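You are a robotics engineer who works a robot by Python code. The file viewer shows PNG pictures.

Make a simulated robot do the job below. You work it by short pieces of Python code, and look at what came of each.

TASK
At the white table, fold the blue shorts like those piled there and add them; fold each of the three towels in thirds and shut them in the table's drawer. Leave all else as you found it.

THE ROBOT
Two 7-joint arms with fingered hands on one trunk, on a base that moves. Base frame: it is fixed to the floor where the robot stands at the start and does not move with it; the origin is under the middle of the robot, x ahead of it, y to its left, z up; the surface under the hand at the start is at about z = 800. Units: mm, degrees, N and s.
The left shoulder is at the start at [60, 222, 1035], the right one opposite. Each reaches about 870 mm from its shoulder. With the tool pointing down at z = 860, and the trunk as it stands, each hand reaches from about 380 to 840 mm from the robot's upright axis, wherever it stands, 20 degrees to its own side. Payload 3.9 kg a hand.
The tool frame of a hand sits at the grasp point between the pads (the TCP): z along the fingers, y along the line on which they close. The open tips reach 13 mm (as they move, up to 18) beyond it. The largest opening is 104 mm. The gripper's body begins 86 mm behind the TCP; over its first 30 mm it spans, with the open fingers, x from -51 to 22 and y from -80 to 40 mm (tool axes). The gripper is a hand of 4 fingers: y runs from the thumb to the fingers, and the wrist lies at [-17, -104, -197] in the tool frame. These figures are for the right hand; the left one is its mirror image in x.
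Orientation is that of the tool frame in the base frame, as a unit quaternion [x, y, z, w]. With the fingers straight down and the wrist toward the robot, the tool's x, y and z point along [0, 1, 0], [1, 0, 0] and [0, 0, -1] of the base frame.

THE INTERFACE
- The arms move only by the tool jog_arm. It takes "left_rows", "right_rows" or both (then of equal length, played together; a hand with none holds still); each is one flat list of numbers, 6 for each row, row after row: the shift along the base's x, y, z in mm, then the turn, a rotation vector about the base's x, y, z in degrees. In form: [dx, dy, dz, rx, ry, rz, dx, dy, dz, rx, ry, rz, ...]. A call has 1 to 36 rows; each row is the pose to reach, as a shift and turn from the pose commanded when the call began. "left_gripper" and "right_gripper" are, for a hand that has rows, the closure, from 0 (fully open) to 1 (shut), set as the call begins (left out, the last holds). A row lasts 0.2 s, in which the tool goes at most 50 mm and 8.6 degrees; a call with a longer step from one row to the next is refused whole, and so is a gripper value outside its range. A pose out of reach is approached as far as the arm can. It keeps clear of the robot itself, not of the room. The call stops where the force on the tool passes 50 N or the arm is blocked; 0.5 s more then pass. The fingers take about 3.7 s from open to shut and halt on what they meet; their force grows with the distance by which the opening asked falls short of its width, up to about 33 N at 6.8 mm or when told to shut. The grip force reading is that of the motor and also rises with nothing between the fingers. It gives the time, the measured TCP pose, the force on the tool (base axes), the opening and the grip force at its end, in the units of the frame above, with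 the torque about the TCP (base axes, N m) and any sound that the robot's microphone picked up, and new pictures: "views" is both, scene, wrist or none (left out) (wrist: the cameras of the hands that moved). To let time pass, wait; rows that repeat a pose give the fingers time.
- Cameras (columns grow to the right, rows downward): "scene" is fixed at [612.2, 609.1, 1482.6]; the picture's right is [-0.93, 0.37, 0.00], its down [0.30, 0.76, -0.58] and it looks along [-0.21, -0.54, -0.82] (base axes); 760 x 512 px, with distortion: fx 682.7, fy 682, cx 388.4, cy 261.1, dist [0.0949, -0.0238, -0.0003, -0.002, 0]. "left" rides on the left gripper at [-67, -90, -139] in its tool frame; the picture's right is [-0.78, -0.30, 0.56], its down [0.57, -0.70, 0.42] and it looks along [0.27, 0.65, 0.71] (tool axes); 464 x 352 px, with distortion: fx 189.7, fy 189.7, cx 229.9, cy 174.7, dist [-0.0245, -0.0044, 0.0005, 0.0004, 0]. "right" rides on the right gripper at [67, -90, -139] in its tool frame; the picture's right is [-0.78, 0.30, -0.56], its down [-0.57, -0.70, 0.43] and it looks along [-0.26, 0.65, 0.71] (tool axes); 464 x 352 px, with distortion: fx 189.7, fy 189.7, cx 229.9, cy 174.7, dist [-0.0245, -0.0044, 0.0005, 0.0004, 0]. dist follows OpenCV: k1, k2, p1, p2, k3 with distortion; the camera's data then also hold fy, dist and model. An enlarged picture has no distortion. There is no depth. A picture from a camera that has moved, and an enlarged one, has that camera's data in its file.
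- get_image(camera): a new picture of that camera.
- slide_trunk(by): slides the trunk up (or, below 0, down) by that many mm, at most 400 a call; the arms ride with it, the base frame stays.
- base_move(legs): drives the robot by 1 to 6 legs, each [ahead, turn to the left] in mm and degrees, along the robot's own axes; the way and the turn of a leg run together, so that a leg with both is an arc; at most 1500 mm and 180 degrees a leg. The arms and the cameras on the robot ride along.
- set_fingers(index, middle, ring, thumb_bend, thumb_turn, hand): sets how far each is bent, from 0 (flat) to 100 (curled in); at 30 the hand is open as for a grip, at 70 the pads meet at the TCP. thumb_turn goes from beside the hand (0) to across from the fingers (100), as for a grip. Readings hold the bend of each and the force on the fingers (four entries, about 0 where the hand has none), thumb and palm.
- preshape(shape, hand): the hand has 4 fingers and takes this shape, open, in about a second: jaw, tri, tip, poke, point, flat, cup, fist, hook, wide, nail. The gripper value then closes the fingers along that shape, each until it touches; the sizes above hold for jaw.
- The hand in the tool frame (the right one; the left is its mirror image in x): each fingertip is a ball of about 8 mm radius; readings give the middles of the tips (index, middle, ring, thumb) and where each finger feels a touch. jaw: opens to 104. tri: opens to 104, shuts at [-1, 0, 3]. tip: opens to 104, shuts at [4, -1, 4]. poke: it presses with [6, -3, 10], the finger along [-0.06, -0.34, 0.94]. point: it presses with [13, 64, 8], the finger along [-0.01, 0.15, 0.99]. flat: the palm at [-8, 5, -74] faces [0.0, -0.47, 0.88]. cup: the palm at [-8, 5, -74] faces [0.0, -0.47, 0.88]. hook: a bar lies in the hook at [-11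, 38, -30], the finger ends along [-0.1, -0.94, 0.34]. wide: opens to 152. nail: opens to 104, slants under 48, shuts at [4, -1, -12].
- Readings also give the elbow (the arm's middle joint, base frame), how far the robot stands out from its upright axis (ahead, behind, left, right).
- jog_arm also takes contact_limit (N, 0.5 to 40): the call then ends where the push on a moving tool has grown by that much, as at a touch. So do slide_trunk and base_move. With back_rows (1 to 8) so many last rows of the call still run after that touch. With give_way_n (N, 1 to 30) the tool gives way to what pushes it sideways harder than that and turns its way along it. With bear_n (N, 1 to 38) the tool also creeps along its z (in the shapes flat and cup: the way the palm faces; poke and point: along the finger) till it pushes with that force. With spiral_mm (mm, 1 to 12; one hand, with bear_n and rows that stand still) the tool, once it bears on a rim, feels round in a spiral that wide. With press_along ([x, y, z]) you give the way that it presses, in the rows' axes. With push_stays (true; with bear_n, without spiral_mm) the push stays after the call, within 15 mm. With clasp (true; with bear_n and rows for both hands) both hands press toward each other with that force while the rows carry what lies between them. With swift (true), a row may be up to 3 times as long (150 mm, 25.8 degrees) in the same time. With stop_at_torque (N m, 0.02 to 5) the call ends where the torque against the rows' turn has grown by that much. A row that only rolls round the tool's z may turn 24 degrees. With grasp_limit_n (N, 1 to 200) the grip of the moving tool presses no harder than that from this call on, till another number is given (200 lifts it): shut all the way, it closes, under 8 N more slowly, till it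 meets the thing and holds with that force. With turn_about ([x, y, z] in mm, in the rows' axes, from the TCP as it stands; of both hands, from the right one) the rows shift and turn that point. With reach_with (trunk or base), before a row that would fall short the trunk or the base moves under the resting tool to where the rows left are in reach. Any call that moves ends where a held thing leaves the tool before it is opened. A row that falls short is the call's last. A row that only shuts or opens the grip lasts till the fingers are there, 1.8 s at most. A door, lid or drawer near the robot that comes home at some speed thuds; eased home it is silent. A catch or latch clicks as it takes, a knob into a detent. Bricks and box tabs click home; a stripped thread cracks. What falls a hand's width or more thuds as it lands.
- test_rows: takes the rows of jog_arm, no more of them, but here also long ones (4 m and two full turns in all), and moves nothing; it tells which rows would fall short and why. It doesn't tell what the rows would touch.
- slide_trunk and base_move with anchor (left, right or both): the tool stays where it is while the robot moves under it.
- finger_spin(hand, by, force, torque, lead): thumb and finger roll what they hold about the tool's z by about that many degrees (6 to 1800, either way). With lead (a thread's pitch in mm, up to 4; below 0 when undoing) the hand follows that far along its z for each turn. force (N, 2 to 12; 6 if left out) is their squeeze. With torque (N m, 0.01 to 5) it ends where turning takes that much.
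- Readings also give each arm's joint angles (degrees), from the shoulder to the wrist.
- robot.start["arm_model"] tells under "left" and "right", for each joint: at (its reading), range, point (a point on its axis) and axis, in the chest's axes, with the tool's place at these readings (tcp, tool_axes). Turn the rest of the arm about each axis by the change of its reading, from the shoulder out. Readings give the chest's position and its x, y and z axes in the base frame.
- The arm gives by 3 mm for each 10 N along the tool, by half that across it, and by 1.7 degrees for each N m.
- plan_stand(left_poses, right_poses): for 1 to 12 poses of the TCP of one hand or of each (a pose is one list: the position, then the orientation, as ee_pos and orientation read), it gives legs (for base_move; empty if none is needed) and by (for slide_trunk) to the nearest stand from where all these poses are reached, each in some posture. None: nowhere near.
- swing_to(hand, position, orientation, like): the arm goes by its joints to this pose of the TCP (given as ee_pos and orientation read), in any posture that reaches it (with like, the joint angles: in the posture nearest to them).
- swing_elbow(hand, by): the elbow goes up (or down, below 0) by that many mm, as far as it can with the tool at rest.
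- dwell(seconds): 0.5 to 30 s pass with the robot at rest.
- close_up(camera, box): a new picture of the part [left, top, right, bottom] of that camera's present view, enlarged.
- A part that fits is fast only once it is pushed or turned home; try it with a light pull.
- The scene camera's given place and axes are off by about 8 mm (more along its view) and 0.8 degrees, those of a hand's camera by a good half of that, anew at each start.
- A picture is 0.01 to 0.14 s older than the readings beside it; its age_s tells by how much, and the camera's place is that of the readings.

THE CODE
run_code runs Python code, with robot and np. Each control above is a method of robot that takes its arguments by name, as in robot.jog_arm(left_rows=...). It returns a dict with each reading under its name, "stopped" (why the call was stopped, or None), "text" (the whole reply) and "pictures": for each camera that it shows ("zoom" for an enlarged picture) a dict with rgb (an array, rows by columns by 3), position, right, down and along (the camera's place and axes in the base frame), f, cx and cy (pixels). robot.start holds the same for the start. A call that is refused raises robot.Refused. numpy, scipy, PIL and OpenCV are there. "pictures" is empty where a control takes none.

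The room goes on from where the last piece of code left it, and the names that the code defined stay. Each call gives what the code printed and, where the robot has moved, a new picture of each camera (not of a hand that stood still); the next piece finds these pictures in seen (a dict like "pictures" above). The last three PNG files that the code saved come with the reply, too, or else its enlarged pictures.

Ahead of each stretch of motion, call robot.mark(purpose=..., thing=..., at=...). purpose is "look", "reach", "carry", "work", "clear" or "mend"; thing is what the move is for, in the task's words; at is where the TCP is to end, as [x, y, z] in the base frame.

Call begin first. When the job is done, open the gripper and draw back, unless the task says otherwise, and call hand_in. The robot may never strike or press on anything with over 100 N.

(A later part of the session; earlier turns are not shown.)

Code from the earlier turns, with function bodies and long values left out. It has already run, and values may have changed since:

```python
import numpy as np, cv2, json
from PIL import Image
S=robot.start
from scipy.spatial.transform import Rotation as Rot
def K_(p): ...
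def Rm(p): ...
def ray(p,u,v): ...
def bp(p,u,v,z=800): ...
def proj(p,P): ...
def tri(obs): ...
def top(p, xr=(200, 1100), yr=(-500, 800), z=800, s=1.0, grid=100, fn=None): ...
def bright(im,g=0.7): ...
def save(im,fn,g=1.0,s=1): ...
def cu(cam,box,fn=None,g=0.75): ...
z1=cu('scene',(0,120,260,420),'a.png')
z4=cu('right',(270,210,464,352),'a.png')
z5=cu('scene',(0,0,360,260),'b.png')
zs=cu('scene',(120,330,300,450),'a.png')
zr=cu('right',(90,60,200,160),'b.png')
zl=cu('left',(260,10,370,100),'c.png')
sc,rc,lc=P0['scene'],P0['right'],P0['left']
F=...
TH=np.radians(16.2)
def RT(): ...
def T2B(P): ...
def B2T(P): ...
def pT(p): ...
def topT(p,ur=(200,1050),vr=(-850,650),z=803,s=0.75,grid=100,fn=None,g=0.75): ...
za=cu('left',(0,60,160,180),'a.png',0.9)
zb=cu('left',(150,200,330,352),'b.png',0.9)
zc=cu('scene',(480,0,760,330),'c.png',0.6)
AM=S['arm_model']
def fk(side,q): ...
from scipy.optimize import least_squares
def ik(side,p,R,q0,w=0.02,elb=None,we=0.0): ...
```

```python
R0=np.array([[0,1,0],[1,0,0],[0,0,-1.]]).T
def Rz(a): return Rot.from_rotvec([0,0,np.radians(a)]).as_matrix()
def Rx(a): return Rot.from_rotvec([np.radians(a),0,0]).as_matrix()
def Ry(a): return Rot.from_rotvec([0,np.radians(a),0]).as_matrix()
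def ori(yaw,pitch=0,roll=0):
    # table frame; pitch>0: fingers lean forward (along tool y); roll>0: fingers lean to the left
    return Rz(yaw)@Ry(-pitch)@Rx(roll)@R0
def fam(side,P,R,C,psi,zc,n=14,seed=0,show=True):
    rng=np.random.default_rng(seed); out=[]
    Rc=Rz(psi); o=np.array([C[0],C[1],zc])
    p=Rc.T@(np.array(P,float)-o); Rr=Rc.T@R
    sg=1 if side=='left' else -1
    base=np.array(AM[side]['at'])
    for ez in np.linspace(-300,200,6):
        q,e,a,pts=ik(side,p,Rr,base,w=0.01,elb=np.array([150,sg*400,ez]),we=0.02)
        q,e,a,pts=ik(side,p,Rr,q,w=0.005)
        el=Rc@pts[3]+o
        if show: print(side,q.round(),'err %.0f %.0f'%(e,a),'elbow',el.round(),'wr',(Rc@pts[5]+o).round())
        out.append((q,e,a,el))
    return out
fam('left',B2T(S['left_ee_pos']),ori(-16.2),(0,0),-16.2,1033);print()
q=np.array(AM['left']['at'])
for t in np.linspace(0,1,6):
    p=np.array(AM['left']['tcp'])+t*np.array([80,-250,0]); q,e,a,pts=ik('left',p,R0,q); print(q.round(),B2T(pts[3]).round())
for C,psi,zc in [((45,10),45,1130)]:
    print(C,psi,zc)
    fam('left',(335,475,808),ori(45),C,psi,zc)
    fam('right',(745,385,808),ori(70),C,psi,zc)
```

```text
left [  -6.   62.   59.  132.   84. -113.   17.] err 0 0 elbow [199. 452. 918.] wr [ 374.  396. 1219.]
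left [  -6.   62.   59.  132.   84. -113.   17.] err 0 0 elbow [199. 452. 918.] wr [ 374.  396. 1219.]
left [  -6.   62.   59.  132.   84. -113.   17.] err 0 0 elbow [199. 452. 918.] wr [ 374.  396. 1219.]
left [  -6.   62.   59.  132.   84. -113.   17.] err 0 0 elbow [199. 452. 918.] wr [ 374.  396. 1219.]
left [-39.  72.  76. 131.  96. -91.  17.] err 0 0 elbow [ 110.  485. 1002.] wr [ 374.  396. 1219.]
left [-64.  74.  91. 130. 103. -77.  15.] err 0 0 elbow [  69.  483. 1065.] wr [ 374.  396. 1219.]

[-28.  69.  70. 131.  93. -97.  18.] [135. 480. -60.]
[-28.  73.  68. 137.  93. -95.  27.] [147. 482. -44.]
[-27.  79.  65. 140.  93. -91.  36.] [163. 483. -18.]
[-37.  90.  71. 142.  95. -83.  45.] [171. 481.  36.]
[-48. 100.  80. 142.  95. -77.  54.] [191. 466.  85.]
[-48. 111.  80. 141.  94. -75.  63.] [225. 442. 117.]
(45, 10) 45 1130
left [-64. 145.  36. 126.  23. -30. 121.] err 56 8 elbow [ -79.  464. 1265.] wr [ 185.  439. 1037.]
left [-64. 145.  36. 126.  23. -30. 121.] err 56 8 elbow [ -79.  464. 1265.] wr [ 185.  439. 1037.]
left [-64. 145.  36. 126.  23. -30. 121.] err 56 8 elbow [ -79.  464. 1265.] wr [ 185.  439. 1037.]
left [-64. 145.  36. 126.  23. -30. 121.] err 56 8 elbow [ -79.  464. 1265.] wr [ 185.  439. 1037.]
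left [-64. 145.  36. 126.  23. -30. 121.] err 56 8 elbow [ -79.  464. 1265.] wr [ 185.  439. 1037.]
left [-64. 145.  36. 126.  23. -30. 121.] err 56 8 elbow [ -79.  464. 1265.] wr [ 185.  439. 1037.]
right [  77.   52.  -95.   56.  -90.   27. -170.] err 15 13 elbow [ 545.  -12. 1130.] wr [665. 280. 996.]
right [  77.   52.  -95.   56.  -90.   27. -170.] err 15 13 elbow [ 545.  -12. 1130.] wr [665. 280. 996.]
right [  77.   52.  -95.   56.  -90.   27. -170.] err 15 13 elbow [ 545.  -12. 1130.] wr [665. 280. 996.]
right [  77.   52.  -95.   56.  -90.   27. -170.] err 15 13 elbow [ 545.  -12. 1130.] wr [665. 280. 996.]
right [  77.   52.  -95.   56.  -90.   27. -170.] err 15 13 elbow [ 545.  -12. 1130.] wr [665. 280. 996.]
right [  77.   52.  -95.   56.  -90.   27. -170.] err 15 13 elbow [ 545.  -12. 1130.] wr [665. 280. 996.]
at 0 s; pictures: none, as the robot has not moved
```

```python
def rod(a,t):
    K=np.array([[0,-a[2],a[1]],[a[2],0,-a[0]],[-a[1],a[0],0]]); return np.eye(3)+np.sin(t)*K+(1-np.cos(t))*K@K
MD={}
for sd in AM:
    m=AM[sd]; ax=np.array(m['axis']); ax/=np.linalg.norm(ax,axis=1)[:,None]
    U,_,Vt=np.linalg.svd(np.array(m['tool_axes']).T)
    MD[sd]=(ax,np.array(m['point']),np.array(m['at']),np.array(m['range']),np.array(m['tcp']),U@Vt)
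def fk(side,q,J=False):
    ax,pt,at,rg,tcp,Rt=MD[side]; R=np.eye(3);t=np.zeros(3);pts=[];axs=[]
    for i in range(7):
        pts.append(R@pt[i]+t);axs.append(R@ax[i])
        Ri=rod(ax[i],np.radians(q[i]-at[i])); t=t+R@(pt[i]-Ri@pt[i]); R=R@Ri
    P=R@tcp+t; pts=np.array(pts)
    if J:
        axs=np.array(axs); return P,R@Rt,pts,np.vstack([np.cross(axs,P-pts).T,200*axs.T])
    return P,R@Rt,pts
def logR(R):
    return cv2.Rodrigues(R)[0].ravel()
def ik(side,p,R,q0,it=60,lam=8.):
    rg=MD[side][3]; q=np.array(q0,float)
    for k in range(it):
        P,RR,pts,J=fk(side,q,True)
        e=np.concatenate([p-P,200*logR(R@RR.T)]); n=np.linalg.norm(e)
        if n<0.2: break
        if n>80: e=e*80/n
        W=np.ones(7)
        for _ in range(3):
            Jw=J*W; dq=np.degrees(W*(Jw.T@np.linalg.solve(Jw@Jw.T+lam**2*np.eye(6),e)))
            bad=((q+dq<rg[:,0]+2)|(q+dq>rg[:,1]-2))&(W>0)
            if not bad.any(): break
            W[bad]=0
        m=np.abs(dq).max()
        if m>20: dq*=20/m
        q=np.clip(q+dq,rg[:,0]+2,rg[:,1]-2)
    P,RR,pts=fk(side,q)
    return q,np.linalg.norm(P-p),np.degrees(np.linalg.norm(logR(R@RR.T))),pts
def sols(side,P,R,C,psi,zc,n=60,show=True,k=4):
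    rng=np.random.default_rng(0); Rc=Rz(psi); o=np.array([C[0],C[1],zc])
    p=Rc.T@(np.array(P,float)-o); Rr=Rc.T@R; rg=MD[side][3]; out=[]
    for i in range(n):
        q0=rng.uniform([-30,0,-110,40,-160,-100,-170],[110,110,110,130,160,100,170])
        q,e,a,pts=ik(side,p,Rr,q0)
        if e<1.5 and a<1: out.append((q,Rc@pts[3]+o,Rc@pts[5]+o))
    if show:
        print(side,np.array(P),len(out))
        for br in (-1,1):
            L=sorted([x for x in out if np.sign(x[0][5])==br],key=lambda x:x[1][2])
            for j in sorted(set(np.linspace(0,len(L)-1,k).round().astype(int))) if L else []:
                print('   ',L[j][0].round(),'elb',L[j][1].round(),'wr',L[j][2].round())
    return out
for C,psi,zc in [((60,10),45,1130)]:
    print(C,psi,zc)
    for yaw in (20,45,70,90): print(yaw); sols('left',(335,475,808),ori(yaw),C,psi,zc)
    for yaw in (45,70,90): print(yaw); sols('right',(740,385,808),ori(yaw),C,psi,zc)
```

```text
(60, 10) 45 1130
20
left [335 475 808] 37
    [  5.  -7. -10. 118.   3. -88. -13.] elb [ 19. 229. 847.] wr [ 231.  455. 1004.]
    [ 13.  38. -30. 123.  27. -74.  23.] elb [-100.  397.  906.] wr [ 231.  455. 1004.]
    [ 52.  73. -78. 126.  34. -46.  61.] elb [-102.  507. 1099.] wr [ 231.  455. 1004.]
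    [ 100.   69. -133.  123.   17.  -27.   99.] elb [ -32.  507. 1228.] wr [ 231.  455. 1005.]
    [   6.    4.    5.  114. -161.   86.  157.] elb [-18. 274. 846.] wr [ 231.  455. 1005.]
    [   8.   17.   -2.  112. -152.   82.  168.] elb [-56. 328. 861.] wr [ 231.  455. 1005.]
    [  33.   63.  -40.  110. -126.   56. -156.] elb [-110.  486. 1027.] wr [ 231.  455. 1004.]
    [ 123.   45. -144.  113. -150.   16.  -64.] elb [  82.  442. 1315.] wr [ 231.  455. 1004.]
45
left [335 475 808] 31
    [  5.   5. -23. 118.  -9. -87.  24.] elb [-19. 264. 844.] wr [ 249.  413. 1005.]
    [  2. -20. -12. 115. -24. -82.   3.] elb [ 53. 167. 862.] wr [ 249.  413. 1004.]
    [ 42.  64. -68. 126.  24. -71.  81.] elb [ -88.  497. 1044.] wr [ 249.  413. 1005.]
    [ 105.   61. -136.  126.   25.  -46.  122.] elb [   9.  500. 1243.] wr [ 249.  413. 1005.]
    [  16.   36.  -18.  116. -158.   83. -146.] elb [-82. 403. 907.] wr [ 249.  413. 1004.]
    [  39.   61.  -47.  115. -142.   71. -121.] elb [ -84.  495. 1035.] wr [ 249.  413. 1004.]
    [  59.   67.  -69.  114. -136.   64. -109.] elb [ -63.  515. 1106.] wr [ 249.  413. 1004.]
    [ 124.   40. -142.  112. -129.   31.  -59.] elb [ 104.  429. 1315.] wr [ 249.  413. 1004.]
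70
left [335 475 808] 36
    [  8.   3. -28. 112. -24. -95.  49.] elb [  1. 263. 847.] wr [ 284.  383. 1004.]
    [  2. -21. -17. 109. -41. -84.  31.] elb [ 57. 166. 864.] wr [ 284.  383. 1004.]
    [ 34.  47. -58. 121.  16. -96.  93.] elb [-54. 464. 969.] wr [ 283.  383. 1005.]
    [ 112.   49. -138.  126.   44.  -57.  143.] elb [  70.  474. 1268.] wr [ 284.  383. 1005.]
    [   5.   -3.   -7.  120.  158.   93. -155.] elb [  6. 242. 845.] wr [ 284.  383. 1004.]
    [  32.   45.  -37.  114. -159.   96. -107.] elb [-51. 463. 968.] wr [ 284.  383. 1004.]
    [  46.   54.  -52.  113. -148.   90.  -95.] elb [ -41.  497. 1031.] wr [ 284.  383. 1005.]
    [ 126.   29. -145.  107. -106.   38.  -49.] elb [ 146.  393. 1318.] wr [ 284.  383. 1004.]
90
left [335 475 808] 39
    [  13.    1.  -29.  105.  -30. -105.   68.] elb [ 25. 270. 853.] wr [ 318.  371. 1004.]
    [  7. -19. -18. 102. -49. -93.  54.] elb [ 67. 182. 865.] wr [ 318.  371. 1005.]
    [  35.   38.  -56.  115.   14. -110.  106.] elb [-17. 447. 947.] wr [ 318.  371. 1005.]
    [ 114.   41. -135.  122.   64.  -63.  154.] elb [ 108.  452. 1275.] wr [ 318.  371. 1005.]
    [  12.    2.  -13.  116.  151.  106. -131.] elb [ 16. 279. 853.] wr [ 318.  371. 1004.]
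    [  16.   12.  -17.  115.  161.  109. -123.] elb [  1. 328. 864.] wr [ 318.  371. 1004.]
    [  48.   47.  -52.  107. -150.  105.  -80.] elb [  -5.  490. 1017.] wr [ 318.  371. 1004.]
    [ 125.   26. -144.  100.  -89.   47.  -46.] elb [ 161.  386. 1308.] wr [ 318.  371. 1004.]
45
right [740 385 808] 41
    [ 45.   0.  10.  62.  -4. -68.   5.] elb [413.  83. 944.] wr [ 678.  299. 1005.]
    [ 63. -18.  57.  57. -37. -60. -17.] elb [ 364.  158. 1003.] wr [ 678.  299. 1005.]
    [ 67.  50. -81.  74.  54. -45.  56.] elb [ 557.  -20. 1089.] wr [ 678.  299. 1005.]
    [ 102.   39. -144.   75.   73.  -13.   85.] elb [ 524.   61. 1214.] wr [ 678.  299. 1005.]
    [ 50. -10.  49.  67. 161.  66. 153.] elb [388. 112. 955.] wr [ 678.  299. 1005.]
    [  48.   33.  -21.   56. -144.   60. -168.] elb [517.  -5. 995.] wr [ 678.  299. 1005.]
    [ 95. -17. 130.  74. 125.  42. 117.] elb [ 358.  197. 1110.] wr [ 678.  299. 1005.]
    [  92.   45. -124.   53.  -65.   24. -156.] elb [ 544.   33. 1174.] wr [ 678.  299. 1005.]
70
right [740 385 808] 46
    [ 46.  10.   3.  60.  23. -70. -20.] elb [453.  60. 958.] wr [ 720.  281. 1005.]
    [ 51.  38. -41.  66.  58. -54.   2.] elb [ 529.  -14. 1011.] wr [ 720.  281. 1005.]
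    [ 66.  49. -74.  68.  78. -39.  11.] elb [ 556.  -21. 1086.] wr [ 720.  281. 1005.]
    [ 100.   36. -136.   59.  160.  -18.  -23.] elb [ 519.   73. 1201.] wr [ 720.  281. 1005.]
    [  47.   11.   25.   51. -162.   69.  139.] elb [464.  52. 963.] wr [ 720.  281. 1005.]
    [ 64. -11.  77.  61. 158.  70. 115.] elb [ 400.  140. 1000.] wr [ 720.  281. 1005.]
    [ 91.  -9. 130.  66. 127.  56.  93.] elb [ 398.  181. 1106.] wr [ 720.  281. 1005.]
    [  95.   42. -144.   59.   16.   18.  117.] elb [ 540.   40. 1182.] wr [ 720.  281. 1005.]
90
right [740 385 808] 43
    [ 53.  16.   2.  48.  40. -73. -43.] elb [480.  65. 994.] wr [ 757.  281. 1005.]
    [ 55.  34. -36.  53.  73. -60. -32.] elb [ 526.   15. 1025.] wr [ 757.  281. 1005.]
    [ 66.  43. -64.  54.  98. -49. -31.] elb [ 547.    6. 1076.] wr [ 757.  281. 1005.]
    [  89.   39. -116.   45.  157.  -37.  -51.] elb [ 533.   59. 1156.] wr [ 757.  280. 1005.]
    [  56.   13.   36.   35. -162.   73.  113.] elb [ 484.   68. 1002.] wr [ 757.  281. 1005.]
    [  58.   29.  -19.   27. -109.   62.  121.] elb [ 520.   35. 1031.] wr [ 757.  281. 1005.]
    [ 70.  41. -88.  31. -42.  47. 118.] elb [ 542.   23. 1081.] wr [ 757.  281. 1005.]
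    [  87.   40. -139.   44.   17.   37.   99.] elb [ 541.   44. 1143.] wr [ 757.  280. 1005.]
at 0 s; pictures: none, as the robot has not moved
```

```python
C,psi,zc=(58,-17),47,1150
sols('left',(340,476,808),ori(78),C,psi,zc)
sols('right',(745,383,808),ori(70),C,psi,zc)
for C,psi,zc in [((-10,-70),15,1150),((-30,-100),25,1200),((0,-40),10,1150)]:
    print('==',C,psi,zc)
    for yaw in (0,30,50): print(yaw); sols('left',(340,-66,825),ori(yaw),C,psi,zc,n=30,k=2)
    for yaw,pt in ((50,30),(70,35)): print(yaw); sols('right',(745,25,830),ori(yaw,pt),C,psi,zc,n=30,k=2)
```

```text
left [340 476 808] 38
    [ 12.   0. -26. 102. -26. -93.  55.] elb [ 14. 240. 873.] wr [ 302.  377. 1004.]
    [  8. -20. -14.  99. -43. -83.  41.] elb [ 63. 160. 886.] wr [ 302.  377. 1004.]
    [ 36.  42. -59. 112.  15. -96.  96.] elb [-43. 428. 981.] wr [ 302.  377. 1005.]
    [ 109.   42. -137.  117.   51.  -56.  145.] elb [  84.  440. 1273.] wr [ 302.  377. 1005.]
    [  11.   -1.   -8.  111.  157.   93. -145.] elb [  9. 240. 871.] wr [ 302.  377. 1005.]
    [  37.   42.  -41.  105. -160.   95. -102.] elb [-39. 434. 990.] wr [ 302.  377. 1004.]
    [  47.   48.  -53.  104. -151.   91.  -93.] elb [ -31.  461. 1038.] wr [ 302.  377. 1004.]
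    [ 120.   27. -143.   97. -100.   41.  -53.] elb [ 143.  380. 1308.] wr [ 302.  377. 1004.]
right [745 383 808] 46
    [ 50.  11.   4.  50.  23. -64. -21.] elb [457.  55. 993.] wr [ 725.  279. 1005.]
    [ 53.  35. -41.  57.  59. -51.  -2.] elb [ 521.   -7. 1031.] wr [ 725.  279. 1005.]
    [ 85.  -2. 115.  35. -62. -51. -55.] elb [ 430.  143. 1114.] wr [ 725.  279. 1005.]
    [  93.   35. -132.   51.  155.  -20.  -21.] elb [ 518.   65. 1188.] wr [ 725.  279. 1005.]
    [  51.   14.   25.   40. -161.   62.  138.] elb [ 474.   41. 1000.] wr [ 725.  279. 1005.]
    [ 63.  -5.  77.  51. 159.  65. 117.] elb [ 419.  111. 1021.] wr [ 725.  279. 1005.]
    [ 72.  43. -94.  36. -51.  33. 147.] elb [ 543.    7. 1108.] wr [ 725.  279. 1005.]
    [  89.   39. -142.   49.   14.   21.  121.] elb [ 536.   36. 1168.] wr [ 725.  279. 1005.]
== (-10, -70) 15 1150
0
left [340 -66 825] 14
    [  2.   5. -68. 122. -26. -95.  47.] elb [ 22. 169. 860.] wr [ 236.  -49. 1021.]
    [  88.   28. -110.  134.   29.  -82.  124.] elb [ 291.  269. 1156.] wr [ 236.  -49. 1022.]
    [  -7.    0.  -47.  131.  159.   91. -159.] elb [-10. 140. 861.] wr [ 236.  -49. 1021.]
    [  88.   27.  -93.  121. -137.   80.  -73.] elb [ 296.  258. 1164.] wr [ 236.  -49. 1021.]
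30
left [340 -66 825] 19
    [   2.   -5.  -70.  111.  -39. -108.   70.] elb [ 31. 119. 864.] wr [ 241. -104. 1021.]
    [  79.   19. -100.  127.   42. -105.  143.] elb [ 295.  235. 1100.] wr [ 241. -103. 1022.]
    [   4.   -2.  -55.  124.  145.  111. -127.] elb [ 45. 140. 864.] wr [ 241. -104. 1021.]
    [  90.   16.  -92.  110. -126.   96.  -49.] elb [ 309.  205. 1156.] wr [ 241. -104. 1021.]
50
left [340 -66 825] 16
    [  -9.  -17.  -66.  100.  -55. -109.   78.] elb [  5.  48. 883.] wr [ 260. -135. 1022.]
    [  81.   13.  -97.  121.   57. -111.  161.] elb [ 302.  204. 1105.] wr [ 260. -135. 1022.]
    [  -8.  -15.  -56.  119.  123.  111. -121.] elb [  8.  64. 877.] wr [ 260. -135. 1021.]
    [  91.   10.  -92.  101. -116.  102.  -34.] elb [ 311.  176. 1155.] wr [ 260. -135. 1021.]
50
right [745  25 830] 26
    [ 33.   3.   1.  73.  41. -46. -37.] elb [ 297. -218.  923.] wr [ 637. -130.  948.]
    [  85.   43. -116.   56. -117.  -16. -130.] elb [ 422. -290. 1163.] wr [ 636. -130.  948.]
    [  35.   -0.   22.   57. -130.   48.  112.] elb [ 302. -206.  929.] wr [ 637. -130.  948.]
    [  88.   43. -119.   76.  127.   19.  -13.] elb [ 422. -289. 1178.] wr [ 637. -130.  948.]
70
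right [745  25 830] 24
    [ 43.  14.   1.  55.  77. -57. -68.] elb [ 351. -244.  969.] wr [ 693. -167.  931.]
    [  77.   36. -104.   36. -154.  -42. -107.] elb [ 420. -266. 1118.] wr [ 693. -167.  931.]
    [  49.    4.   39.   31. -124.   64.   83.] elb [ 356. -208.  982.] wr [ 693. -167.  931.]
    [  82.   36. -133.   55.   74.   44.   38.] elb [ 422. -269. 1133.] wr [ 693. -167.  931.]
== (-30, -100) 25 1200
0
left [340 -66 825] 12
    [ -5.  -1. -64. 111. -26. -79.  34.] elb [-58.  96. 912.] wr [ 236.  -49. 1021.]
    [  82.   22. -112.  122.   22.  -72.  116.] elb [ 215.  267. 1169.] wr [ 236.  -49. 1022.]
    [  49.   23.  -73.  114. -161.   83. -112.] elb [ 134.  281. 1030.] wr [ 236.  -49. 1021.]
    [  86.   20.  -97.  110. -142.   70.  -81.] elb [ 225.  252. 1189.] wr [ 236.  -49. 1021.]
30
left [340 -66 825] 16
    [-20. -18. -63.  98. -55. -80.  53.] elb [-78.  -4. 943.] wr [ 241. -104. 1021.]
    [  74.   13. -104.  116.   33.  -96.  133.] elb [ 216.  232. 1119.] wr [ 241. -104. 1022.]
    [   9.   -0.  -56.  114.  154.  100. -124.] elb [  6. 133. 917.] wr [ 241. -104. 1021.]
    [  90.    9.  -98.  101. -131.   86.  -56.] elb [ 244.  194. 1193.] wr [ 241. -104. 1021.]
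50
left [340 -66 825] 20
    [   9.   -9.  -72.   95.  -33. -109.   90.] elb [ 16.  88. 923.] wr [ 260. -135. 1022.]
    [  71.    7. -100.  109.   41. -107.  146.] elb [ 216.  205. 1097.] wr [ 260. -135. 1022.]
    [   4.  -10.  -56.  108.  139.  107. -114.] elb [  1.  80. 921.] wr [ 260. -135. 1021.]
    [  89.    3.  -97.   92. -123.   94.  -43.] elb [ 247.  167. 1183.] wr [ 260. -135. 1021.]
50
right [745  25 830] 25
    [ 29.   8.   7.  70.  45. -40. -42.] elb [ 299. -226.  965.] wr [ 637. -130.  948.]
    [  90.    3.  145.   56.  -26.  -55. -116.] elb [ 382.  -97. 1178.] wr [ 636. -130.  948.]
    [  32.    7.   24.   51. -121.   41.  105.] elb [ 306. -220.  971.] wr [ 636. -130.  948.]
    [  80.   48. -119.   72.  124.   23.  -11.] elb [ 433. -277. 1195.] wr [ 637. -130.  948.]
70
right [745  25 830] 26
    [ 41.  17.  12.  48.  77. -56. -77.] elb [ 357. -234. 1015.] wr [ 693. -167.  931.]
    [  68.   38. -102.   26. -150.  -46. -111.] elb [ 421. -245. 1129.] wr [ 693. -167.  931.]
    [  48.   12.   53.   21. -126.   62.   73.] elb [ 368. -213. 1033.] wr [ 693. -167.  931.]
    [  73.   39. -132.   48.   77.   46.   36.] elb [ 426. -256. 1144.] wr [ 693. -167.  931.]
== (0, -40) 10 1150
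0
left [340 -66 825] 16
    [-30. -15. -65. 117. -50. -78.  27.] elb [-66.  66. 904.] wr [ 236.  -49. 1021.]
    [  86.   26. -108.  134.   31.  -88.  128.] elb [ 331.  265. 1143.] wr [ 236.  -49. 1022.]
    [ -13.   -3.  -49.  132.  151.   91. -158.] elb [ -8. 148. 865.] wr [ 236.  -49. 1021.]
    [  76.   26.  -85.  122. -143.   92.  -77.] elb [ 323.  273. 1104.] wr [ 236.  -49. 1021.]
30
left [340 -66 825] 20
    [-16. -14. -68. 107. -57. -99.  64.] elb [-11.  84. 883.] wr [ 241. -104. 1022.]
    [  89.   16. -103.  127.   53. -100.  155.] elb [ 341.  209. 1149.] wr [ 241. -104. 1022.]
    [  -2.   -5.  -56.  125.  136.  110. -127.] elb [ 45. 141. 864.] wr [ 241. -104. 1021.]
    [  88.   14.  -91.  110. -125.  100.  -45.] elb [ 341.  200. 1146.] wr [ 241. -104. 1021.]
50
left [340 -66 825] 16
    [  -9.  -18.  -67.   99.  -56. -112.   83.] elb [ 23.  72. 885.] wr [ 260. -135. 1022.]
    [  85.   12.  -97.  121.   64. -109.  169.] elb [ 338.  193. 1122.] wr [ 260. -135. 1021.]
    [ -13.  -18.  -58.  118.  117.  111. -120.] elb [ 10.  73. 885.] wr [ 260. -135. 1021.]
    [  91.    9.  -92.  100. -113.  103.  -29.] elb [ 341.  171. 1153.] wr [ 260. -135. 1021.]
50
right [745  25 830] 27
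    [ 34.   2.  -2.  73.  43. -47. -40.] elb [ 294. -206.  925.] wr [ 637. -130.  948.]
    [  88.   38. -121.   55. -115.  -20. -128.] elb [ 416. -271. 1169.] wr [ 637. -130.  948.]
    [  36.   -1.   18.   55. -128.   48.  110.] elb [ 300. -197.  931.] wr [ 637. -130.  948.]
    [  88.   41. -118.   76.  120.   18.   -9.] elb [ 414. -284. 1174.] wr [ 637. -130.  948.]
70
right [745  25 830] 26
    [ 45.  12.  -0.  53.  78. -59. -70.] elb [ 349. -230.  975.] wr [ 693. -167.  931.]
    [  80.   30. -112.   31. -147.  -46. -108.] elb [ 413. -244. 1117.] wr [ 693. -167.  931.]
    [  51.    4.   35.   27. -122.   65.   81.] elb [ 357. -201.  989.] wr [ 693. -167.  931.]
    [  83.   32. -134.   53.   72.   46.   41.] elb [ 414. -256. 1128.] wr [ 693. -167.  931.]
at 0 s; pictures: none, as the robot has not moved
```

```python
C1,psi1,zc1=np.array([58,-17.,0]),47,1150
def relpose(P,R,C=C1,psi=psi1): return Rz(-psi)@(np.array(P,float)-C),Rz(-psi)@R
pL,RL=relpose((350,395,940),ori(78)); pR,RR=relpose((725,345,940),ori(70))
qL,e,a,pts=ik('left',pL-[0,0,zc1],RL,[22,25,-42,108,0,-98,75]);print(pL,qL.round(),e,a,pts[3])
qR,e,a,pts=ik('right',pR-[0,0,zc1],RR,[55,38,-45,60,59,-51,0]);print(pR,qR.round(),e,a,pts[3])
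for sd,q1 in (('left',qL),('right',qR)):
    q0=np.array(AM[sd]['at'])
    for t in np.linspace(0,1,9):
        P,R,pts=fk(sd,q0+(q1-q0)*t); o=np.array([0,0,zc1])
        print(sd,'tcp',B2T(P+o).round(),'elb',B2T(pts[3]+o).round(),'wr',B2T(pts[5]+o).round())
```

```text
[500.5  67.4 940. ] [  20.    5.  -38.  119.  -23. -111.   61.] 14.165788121446633 7.121812813038575 [ 195.2  221.5 -264.3]
[ 719.6 -240.9  940. ] [ 52.  51. -38.  83.  63. -65.  10.] 0.010590331955378647 0.000786627211180716 [ 299.2 -399.   -78.3]
left tcp [ 469.  350. 1140.] elb [ 135.  480. 1090.] wr [ 374.  395. 1336.]
left tcp [ 491.  378. 1073.] elb [ 141.  465. 1043.] wr [ 402.  416. 1274.]
left tcp [ 508.  377. 1002.] elb [153. 441. 997.] wr [ 432.  410. 1209.]
left tcp [524. 346. 936.] elb [169. 408. 957.] wr [ 462.  374. 1148.]
left tcp [537. 288. 886.] elb [188. 367. 923.] wr [ 485.  311. 1101.]
left tcp [546. 211. 857.] elb [208. 319. 899.] wr [ 495.  225. 1074.]
left tcp [548. 119. 854.] elb [226. 267. 885.] wr [ 486.  125. 1069.]
left tcp [536.  22. 879.] elb [240. 212. 881.] wr [ 449.   25. 1084.]
left tcp [506. -72. 928.] elb [249. 158. 886.] wr [ 384.  -63. 1114.]
right tcp [ 561. -131. 1064.] elb [ 260. -395. 1234.] wr [ 457. -116. 1261.]
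right tcp [ 544.  -30. 1096.] elb [ 256. -406. 1212.] wr [ 459. -138. 1272.]
right tcp [ 551.   17. 1193.] elb [ 251. -417. 1190.] wr [ 468. -170. 1283.]
right tcp [ 598.  -22. 1299.] elb [ 243. -428. 1168.] wr [ 483. -213. 1288.]
right tcp [ 669. -135. 1350.] elb [ 233. -437. 1146.] wr [ 499. -263. 1282.]
right tcp [ 728. -277. 1312.] elb [ 222. -446. 1126.] wr [ 514. -318. 1263.]
right tcp [ 744. -392. 1196.] elb [ 208. -454. 1107.] wr [ 525. -372. 1230.]
right tcp [ 706. -444. 1054.] elb [ 193. -461. 1089.] wr [ 528. -421. 1187.]
right tcp [ 624. -432.  940.] elb [ 176. -467. 1072.] wr [ 522. -461. 1137.]
at 0 s; pictures: none, as the robot has not moved
```

```python
sols('left',(365,400,925),ori(68,15),C1[:2],psi1,zc1,n=60,k=7);
pL,RL=relpose((365,400,925),ori(68,15))
qL,e,a,pts=ik('left',pL-[0,0,zc1],RL,[25,40,-45,115,15,-90,65]);print(pL,qL.round(),e,a,pts[3],Rz(psi1)@pts[3]+C1)
q0=np.array(AM['left']['at'])
for t in np.linspace(0,1,9):
    P,R,pts=fk('left',q0+(qL-q0)*t); o=np.array([0,0,zc1])
    print('tcp',B2T(P+o).round(),'elb',B2T(pts[3]+o).round(),'wr',B2T(pts[5]+o).round())
```

```text
left [365 400 925] 35
    [  5. -15. -36. 114. -51. -89.  40.] elb [ 43. 157. 878.] wr [ 293.  266. 1088.]
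    [  3. -19. -35. 113. -53. -87.  38.] elb [ 48. 139. 883.] wr [ 293.  266. 1088.]
    [  3. -19. -35. 113. -54. -86.  38.] elb [ 49. 135. 884.] wr [ 293.  266. 1088.]
    [  2. -21. -35. 113. -55. -85.  37.] elb [ 51. 129. 886.] wr [ 293.  266. 1088.]
    [  54.   43.  -72.  128.   13. -109.  103.] elb [   5.  458. 1040.] wr [ 293.  266. 1088.]
    [ 85.  52. -98. 132.  33. -98. 126.] elb [  31.  479. 1183.] wr [ 293.  266. 1088.]
    [ 129.   37. -134.  133.   52.  -68.  152.] elb [  98.  377. 1359.] wr [ 293.  266. 1088.]
    [   4.  -13.  -22.  130.  138.   91. -158.] elb [ 32. 167. 874.] wr [ 293.  266. 1088.]
    [   2.  -17.  -22.  130.  136.   88. -160.] elb [ 37. 150. 877.] wr [ 293.  266. 1088.]
    [  18.    8.  -26.  128.  154.  104. -141.] elb [  9. 286. 884.] wr [ 293.  266. 1088.]
    [  59.   45.  -55.  121. -157.  107.  -92.] elb [  13.  469. 1073.] wr [ 293.  266. 1088.]
    [  67.   48.  -63.  120. -151.  104.  -85.] elb [  21.  477. 1110.] wr [ 293.  266. 1088.]
    [ 114.   44. -109.  116. -123.   79.  -56.] elb [  82.  426. 1306.] wr [ 293.  266. 1088.]
    [ 149.   13. -141.  112.  -98.   43.  -40.] elb [ 151.  238. 1398.] wr [ 293.  266. 1088.]
[514.3  59.9 925. ] [  35.   28.  -57.  123.   -8. -111.   81.] 0.00036177099035519827 0.0 [ 260.5  319.5 -203.7] [   2.   391.4 -203.7]
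tcp [ 469.  350. 1140.] elb [ 135.  480. 1090.] wr [ 374.  395. 1336.]
tcp [ 496.  354. 1079.] elb [ 153.  468. 1053.] wr [ 413.  396. 1281.]
tcp [ 521.  334. 1019.] elb [ 177.  449. 1018.] wr [ 450.  371. 1227.]
tcp [543. 291. 966.] elb [204. 424. 988.] wr [ 482.  321. 1179.]
tcp [559. 231. 927.] elb [234. 393. 965.] wr [ 501.  250. 1142.]
tcp [566. 157. 904.] elb [264. 357. 949.] wr [ 502.  164. 1118.]
tcp [563.  75. 898.] elb [292. 318. 941.] wr [ 479.   72. 1104.]
tcp [545.  -7. 906.] elb [318. 276. 940.] wr [ 430.  -14. 1097.]
tcp [511. -86. 925.] elb [339. 234. 946.] wr [ 358.  -82. 1088.]
at 0 s; pictures: none, as the robot has not moved
```

```python
LAST=dict(S)
def upd(r):
    global LAST
    LAST={**LAST,**{k:v for k,v in r.items() if k!='pictures'}}
    return r
def quat(R): return Rot.from_matrix(R).as_quat().tolist()
def poseT(sd): return B2T(LAST[sd+'_ee_pos']), RT().T@Rot.from_quat(LAST[sd+'_orientation']).as_matrix()
def baseT():
    b=LAST['robot x, y, heading']; return B2T([b[0],b[1],0])[:2], b[2]-np.degrees(TH)
def ypr(R):
    e=Rot.from_matrix(R@R0.T).as_euler('ZYX',degrees=True); return np.array([e[0],-e[1],e[2]])
def st(sides=('left','right')):
    C,ps=baseT(); print('t',LAST['time'],'stopped',LAST['stopped'],'base',C.round(),round(ps,1),'chest z',LAST['chest position'][2])
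    for sd in sides:
        P,R=poseT(sd)
        print(' ',sd,P.round(1),'ypr',ypr(R).round(),'F',B2T(LAST[sd+'_contact_force']).round(1),'w',LAST[sd+'_width'],'gf',LAST[sd+'_grip_force'],'ff',LAST[sd+'_finger forces'],'elb',B2T(LAST[sd+'_elbow']).round(),'q',np.round(LAST[sd+'_joint angles']))
pL,RL=relpose((360,400,915),ori(50,10))
qL,e,a,pts=ik('left',pL-[0,0,zc1],RL,[25,30,-50,120,0,-95,60]);print(pL,qL.round(),e,a,pts[3])
pR,RR=relpose((725,345,915),ori(65))
qR,e,a,pts=ik('right',pR-[0,0,zc1],RR,[52,45,-40,75,60,-60,5]);print(pR,qR.round(),e,a,pts[3])
robot.mark(purpose='reach',thing='blue shorts',at=T2B((745,383,808)).tolist())
upd(robot.slide_trunk(by=117)); st()
r=upd(robot.swing_to(hand='right',position=pR.tolist(),orientation=quat(RR),like=qR.tolist())); st(); print(r['text'][:400])
```

```text
[510.9  63.5 915. ] [ 25.  30. -47. 128.  -2. -97.  62.] 0.04752411864162233 0.004164990678690505 [ 219.7  337.5 -224.7]
[ 719.6 -240.9  915. ] [ 49.  49. -38.  83.  57. -64.  16.] 0.03286791905756724 0.005388291498509018 [ 294.7 -395.9  -93.9]
t 1.9 stopped None base [ 0. -1.] -16.6 chest z 1151.0
  left [ 469.4  350.3 1138.4] ypr [-16.  -0.  -0.] F [-0.1  0.   0.1] w 103.7 gf 0.0 ff [0.0, 0.1, 0.1, 0.1, 0.0, 0.1] elb [ 134.  480. 1090.] q [-28.  69.  70. 132.  92. -97.  17.]
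  right [ 562.5 -130.1 1062.6] ypr [-16.  -0.  -0.] F [0.1 0.2 0.3] w 103.7 gf 0.1 ff [0.0, 0.0, 0.1, 0.1, 0.0, 0.0] elb [ 261. -394. 1234.] q [  94.   44.  -67.   90. -113.   84. -114.]
t 6.7 stopped None base [ 0. -1.] -16.6 chest z 1149.1
  left [ 469.2  350.3 1139.1] ypr [-16.  -0.   0.] F [ 0.   0.  -0.2] w 103.7 gf 0.1 ff [0.0, 0.1, 0.0, 0.0, 0.0, 0.0] elb [ 136.  480. 1089.] q [-28.  70.  70. 131.  93. -98.  17.]
  right [ 623.7 -431.5  914.8] ypr [ 2.  0. -0.] F [ 0.1 -0.1  0.2] w 103.7 gf 0.1 ff [0.0, 0.0, 0.0, 0.0, 0.0, 0.0] elb [ 172. -463. 1055.] q [ 49.  49. -38.  84.  56. -64.  16.]
time: 6.7
left_ee_pos: [352.8, 467.3, 1139.1]
left_orientation: [0.708, 0.706, 0.0, 0.0]
left_contact_force: [0.0, 0.0, -0.2]
left_torque: [0.0, 0.0, -0.01]
left_width: 103.7
left_grip_force: 0.1
left_shape: jaw
left_bend: [30.0, 30.0, 30.0, 30.0, 98.0]
left_finger forces: [0.0, 0.1, 0.0, 0.0, 0.0, 0.0]
left_fingertips: [[-11.2, 59.2, 2.7], [10.9, 59.8, 4.4], [35.4, 59.8, -0.2], [-0.1, -59.7, 0.8]
at 7 s; pictures: scene, right, left
```

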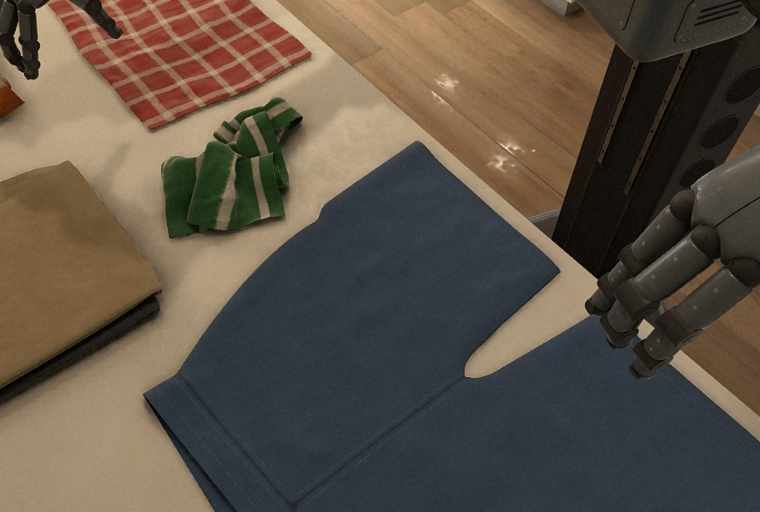

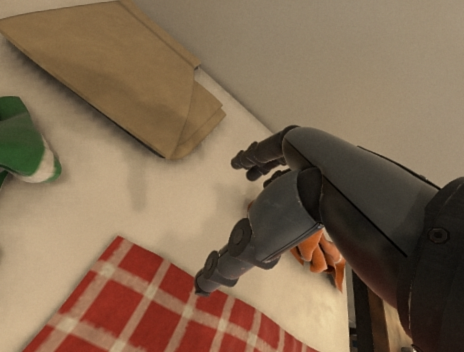

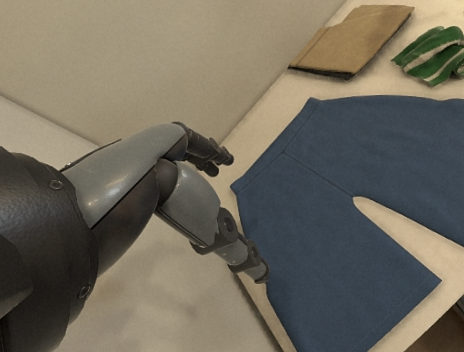

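```python
P1=dict(seen)
zp=cu('right',(0,0,240,180),'a.png')
zo=cu('right',(260,200,420,352),'b.png')
zu=cu('left',(384,280,464,352),'c.png',0.5)
```

```text
at 7 s; pictures: a.png, b.png, c.png
```

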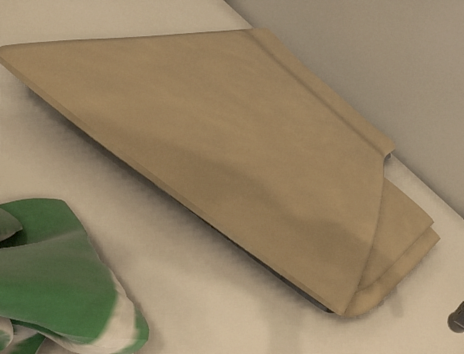

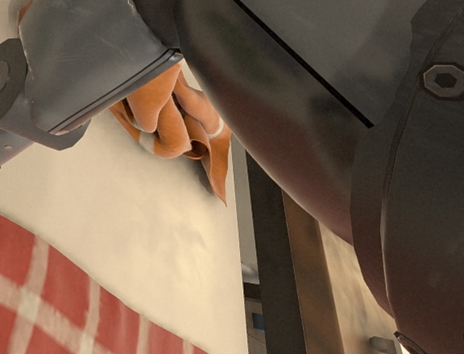

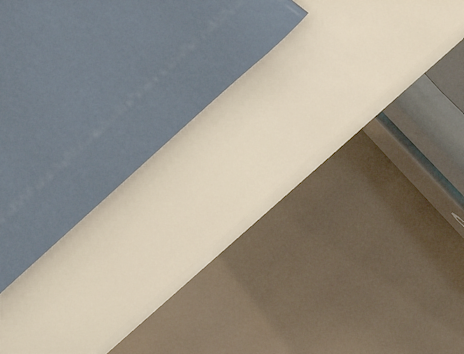

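```python
topT(P1['left'],ur=(200,1050),vr=(-400,600),z=805,s=0.9,fn='a.png')
topT(zp,ur=(640,1020),vr=(-460,-40),z=828,s=2,grid=50,fn='b.png')
zg=cu('scene',(140,80,320,250),'c.png')
```

```text
at 7 s; pictures: a.png, b.png, c.png
```

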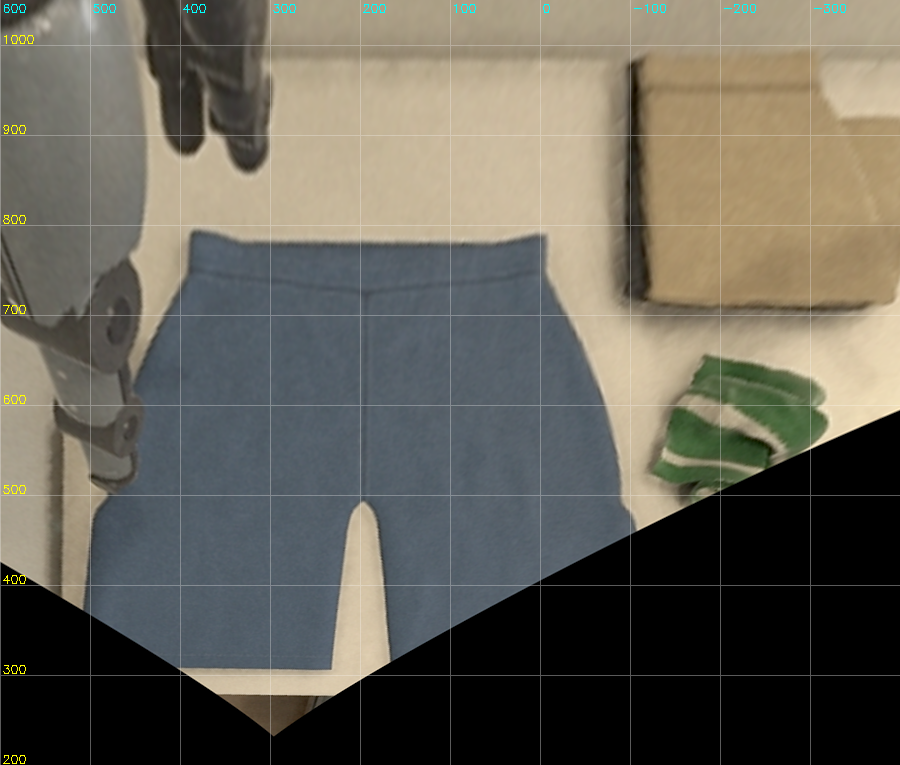

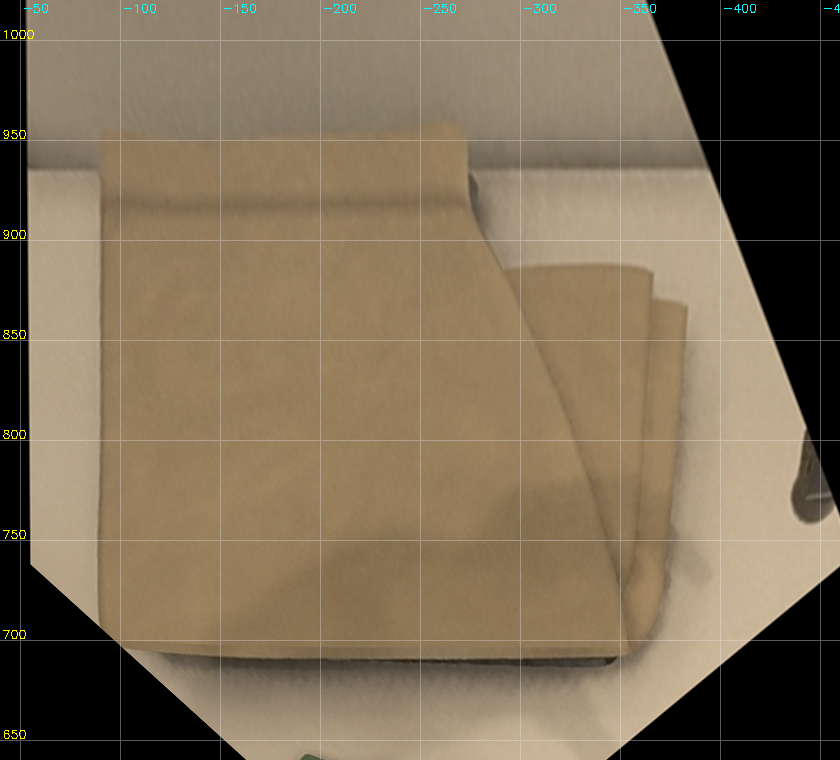

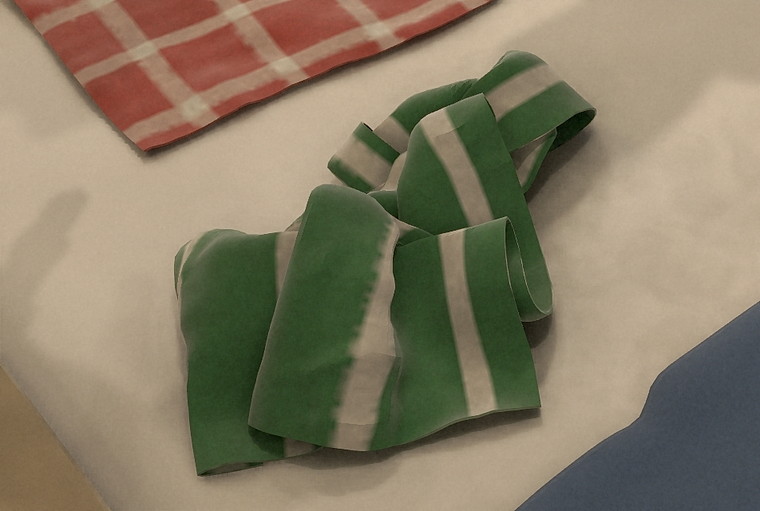

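```python
robot.mark(purpose='reach',thing='blue shorts',at=T2B((340,476,808)).tolist())
r=upd(robot.swing_to(hand='left',position=pL.tolist(),orientation=quat(RL),like=qL.tolist())); st(); print(LAST['stands out'])
```

```text
t 10.4 stopped None base [ 0. -1.] -16.6 chest z 1149.4
  left [509.2 -81.7 915.3] ypr [-13.  10.  -0.] F [ 0.   0.1 -0.1] w 103.7 gf 0.0 ff [0.0, 0.0, 0.0, 0.0, 0.0, 0.1] elb [329. 280. 951.] q [ 30.  36. -51. 130.   4. -96.  68.]
  right [ 624.2 -431.9  914.7] ypr [ 2.  0. -0.] F [-0.1  0.  -0.2] w 103.7 gf 0.0 ff [0.1, 0.0, 0.0, 0.1, 0.1, 0.1] elb [ 172. -460. 1052.] q [ 49.  48. -37.  83.  56. -64.  16.]
[800.0, 240.0, 430.0, 470.0]
at 10 s; pictures: scene, left
```

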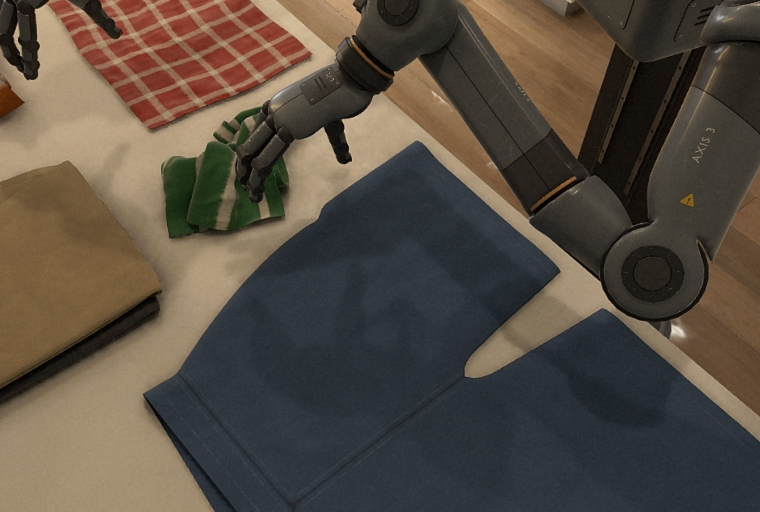

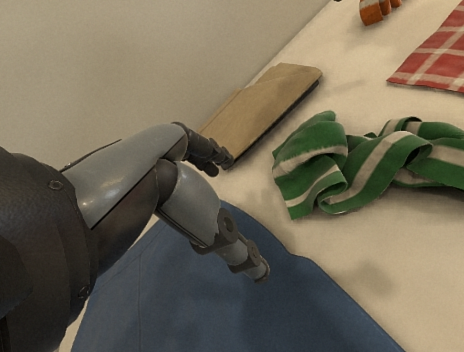

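```python
def tipsB(sd):
    R=Rot.from_quat(LAST[sd+'_orientation']).as_matrix(); return np.array(LAST[sd+'_ee_pos'])+np.array(LAST[sd+'_fingertips'])@R.T
def overlay(p,pts,fn,g=0.6,rad=8):
    im=bright(p['rgb'],g).copy()
    for P in pts:
        uv=proj(p,P)[0]
        if np.isfinite(uv).all():
            d=(np.array(P)-p['position'])@np.array(p['along'])
            cv2.circle(im,(int(round(uv[0])),int(round(uv[1]))),max(2,int(rad*p['f']/d)),(255,255,0),1)
    Image.fromarray(im).save(fn)
P2=dict(seen)
z=cu('scene',(220,100,370,220)); overlay(z,tipsB('left'),'a.png'); zcal1=z; tcal1=tipsB('left')
z=cu('scene',(0,0,150,110)); overlay(z,tipsB('right'),'b.png'); zcal2=z; tcal2=tipsB('right')
zg2=cu('left',(255,90,464,240),'c.png')
print(proj(zcal1,tcal1),proj(zcal2,tcal2))
```

```text
[[135.3 272.4]
 [159.1 334.8]
 [188.9 387.5]
 [571.4 214.4]] [[137.2 306.5]
 [102.6 267.8]
 [ 59.7 215.2]
 [516.4 105. ]]
at 10 s; pictures: a.png, b.png, c.png
```

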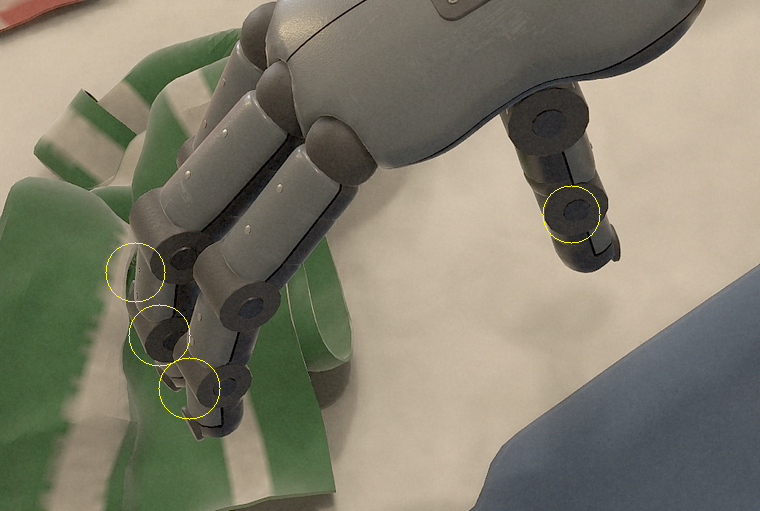

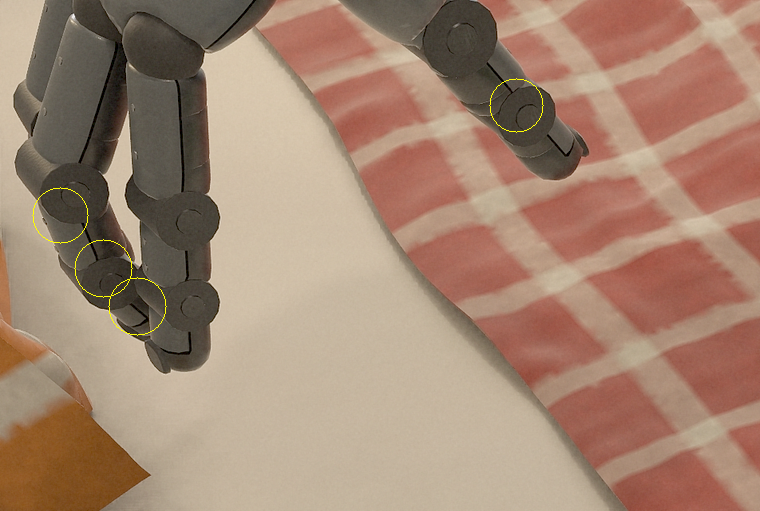

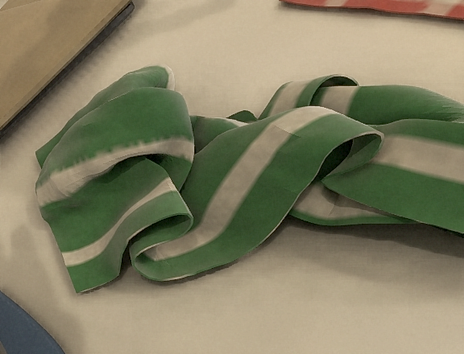

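```python
zcl=cu('left',(170,130,330,300)); overlay(zcl,tipsB('left'),'a.png')
zcr=cu('right',(150,130,310,310)); overlay(zcr,tipsB('right'),'b.png')
tcl,tcr=tipsB('left'),tipsB('right')
print(proj(zcl,tcl),proj(zcr,tcr))
POSE={id(zcl):('left',LAST['left_ee_pos'],LAST['left_orientation'])}
```

```text
[[175.   70.6]
 [146.7  94.2]
 [109.9 115.2]
 [239.  310. ]] [[244.7  66.7]
 [273.5  89.3]
 [306.5 107.3]
 [186.3 296.9]]
at 10 s; pictures: a.png, b.png
```

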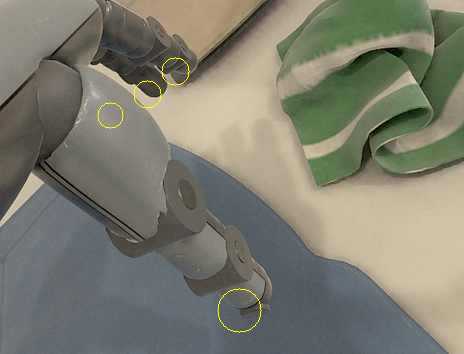

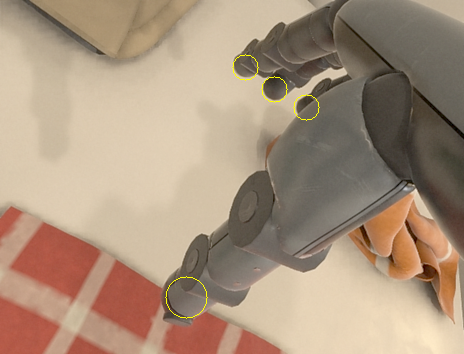

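```python
def corr(p,d):
    # d: shift (camera axes, mm), turn (camera axes, deg)
    q=dict(p); R=Rm(p); U,_,Vt=np.linalg.svd(R); R=U@Vt
    q['position']=np.array(p['position'])+R.T@d[:3]
    R2=Rot.from_rotvec(np.radians(d[3:6])).as_matrix().T@R
    q['right'],q['down'],q['along']=R2
    return q
FE={'waist':[('s',None,zs,99,268),('r',0,zr,197,142),('l',1,zl,167,232),('l',3,P1['left'],312,97)],
'wb':[('s',None,zs,240,181),('r',0,zr,170,192),('l',1,zl,212,239)],
'tanfar':[('r',0,zr,422,35),('l',1,zl,84,113),('r',2,zp,253,29)],
'tannear':[('r',0,zr,348,312),('l',1,zl,352,113),('s',None,z1,275,290)],
'crotch':[('s',None,sc,466,377),('l',1,lc,348,176),('l',3,P1['left'],354,197)],
'hem_in_L':[('s',None,sc,605,309),('l',1,lc,463,279),('l',3,zu,307,13)],
'red':[('s',None,zg,142,151),('r',0,z4,35,95),('r',2,P1['right'],119,236),('l',4,P2['left'],387,80)],
'g1':[('s',None,zg,540,407),('l',4,zg2,77,292)],
'tanNR':[('s',None,z5,142,318),('r',2,zp,345,314)]}
KN=[('s',4,zcal1,tcal1[2],216,410),('s',4,zcal1,tcal1[3],586,245),('s',2,zcal2,tcal2[0],183,344),('s',2,zcal2,tcal2[3],552,152),
('l',None,zcl,tcl[0],186,60),('l',None,zcl,tcl[1],156,84),('l',None,zcl,tcl[3],251,294),
('r',None,zcr,tcr[0],246,67),('r',None,zcr,tcr[1],276,90),('r',None,zcr,tcr[2],308,107),('r',None,zcr,tcr[3],186,297)]
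keys=list(FE); X0=np.array([tri([o[2:] for o in FE[k]])[0] for k in keys])
def res(x):
    D={'s':x[:6],'l':x[6:12],'r':x[12:18]}; A=x[18:33].reshape(5,3); X=x[33:].reshape(-1,3); r=[]
    for k,P in zip(keys,X):
        for c,a,p,u,v in FE[k]:
            q=corr(p,D[c]); PP=P-(A[a] if a is not None else 0); d=np.linalg.norm(PP-q['position'])
            r+=list((proj(q,PP)[0]-[u,v])*d/p['f']/2.0)
    for c,a,p,P,u,v in KN:
        q=corr(p,D[c]); PP=P+(A[a] if a is not None else 0); d=np.linalg.norm(PP-q['position'])
        r+=list((proj(q,PP)[0]-[u,v])*d/p['f']/1.0)
    r+=list(x[:6]/[7,7,12,.7,.7,.7])+list(x[6:12]/[4,4,6,.4,.4,.4])+list(x[12:18]/[4,4,6,.4,.4,.4])+list(A.ravel()/2.5)
    return np.array(r)
s_=least_squares(res,np.concatenate([np.zeros(33),X0.ravel()]))
x=s_.x; CAL={'scene':x[:6],'left':x[6:12],'right':x[12:18]}
np.set_printoptions(precision=2); print(CAL); np.set_printoptions(precision=1)
print(x[18:33].reshape(5,3)); print(np.abs(s_.fun).max(), s_.cost)
for k,P in zip(keys,x[33:].reshape(-1,3)): print(k,B2T(P))
def cal(p,cam): return corr(p,CAL[cam])
q=cal(P1['left'],'left'); print('waistL',B2T(bp(q,230,186,810)))
q=cal(zb,'left'); print('left edge',[B2T(bp(q,*a,800)) for a in [(146,127),(200,240),(254,352)]],[B2T(bp(q,*a,803)) for a in [(233,225),(288,352)]])
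topT(cal(P1['scene'],'scene'),fn='a.png')
```

```text
{'scene': array([ -1.73,   1.23, -19.62,   0.5 ,  -0.09,  -0.08]), 'left': array([-5.15,  4.34, -1.4 , -0.32,  0.07,  0.08]), 'right': array([ 0.41,  0.92,  0.  ,  0.32, -0.29,  0.08])}
[[-0.8  0.3 -2.7]
 [-1.1 -1.9 -0.3]
 [ 1.4  1.5  3. ]
 [ 0.4  1.3 -0.4]
 [-0.3 -1.7 -0.3]]
1.635247099665433 16.044237110898553
waist [778.2   4.7 806.8]
wb [738.3   4.2 806.5]
tanfar [944.3 -81.  829. ]
tannear [702.4 -90.2 822. ]
crotch [488.7 204.5 803.3]
hem_in_L [304.7 242.5 810.9]
red [ 585.9 -362.4  805.5]
g1 [ 523.3 -111.2  808.8]
tanNR [ 703.  -352.9  823.8]
waistL [783.8 393.9 810. ]
left edge [array([606.5, 539.5, 800. ]), array([488.8, 541. , 800. ]), array([407.8, 541.7, 800. ])] [array([476.9, 505.7, 803. ]), array([393.9, 516.2, 803. ])]
at 10 s; pictures: a.png
```

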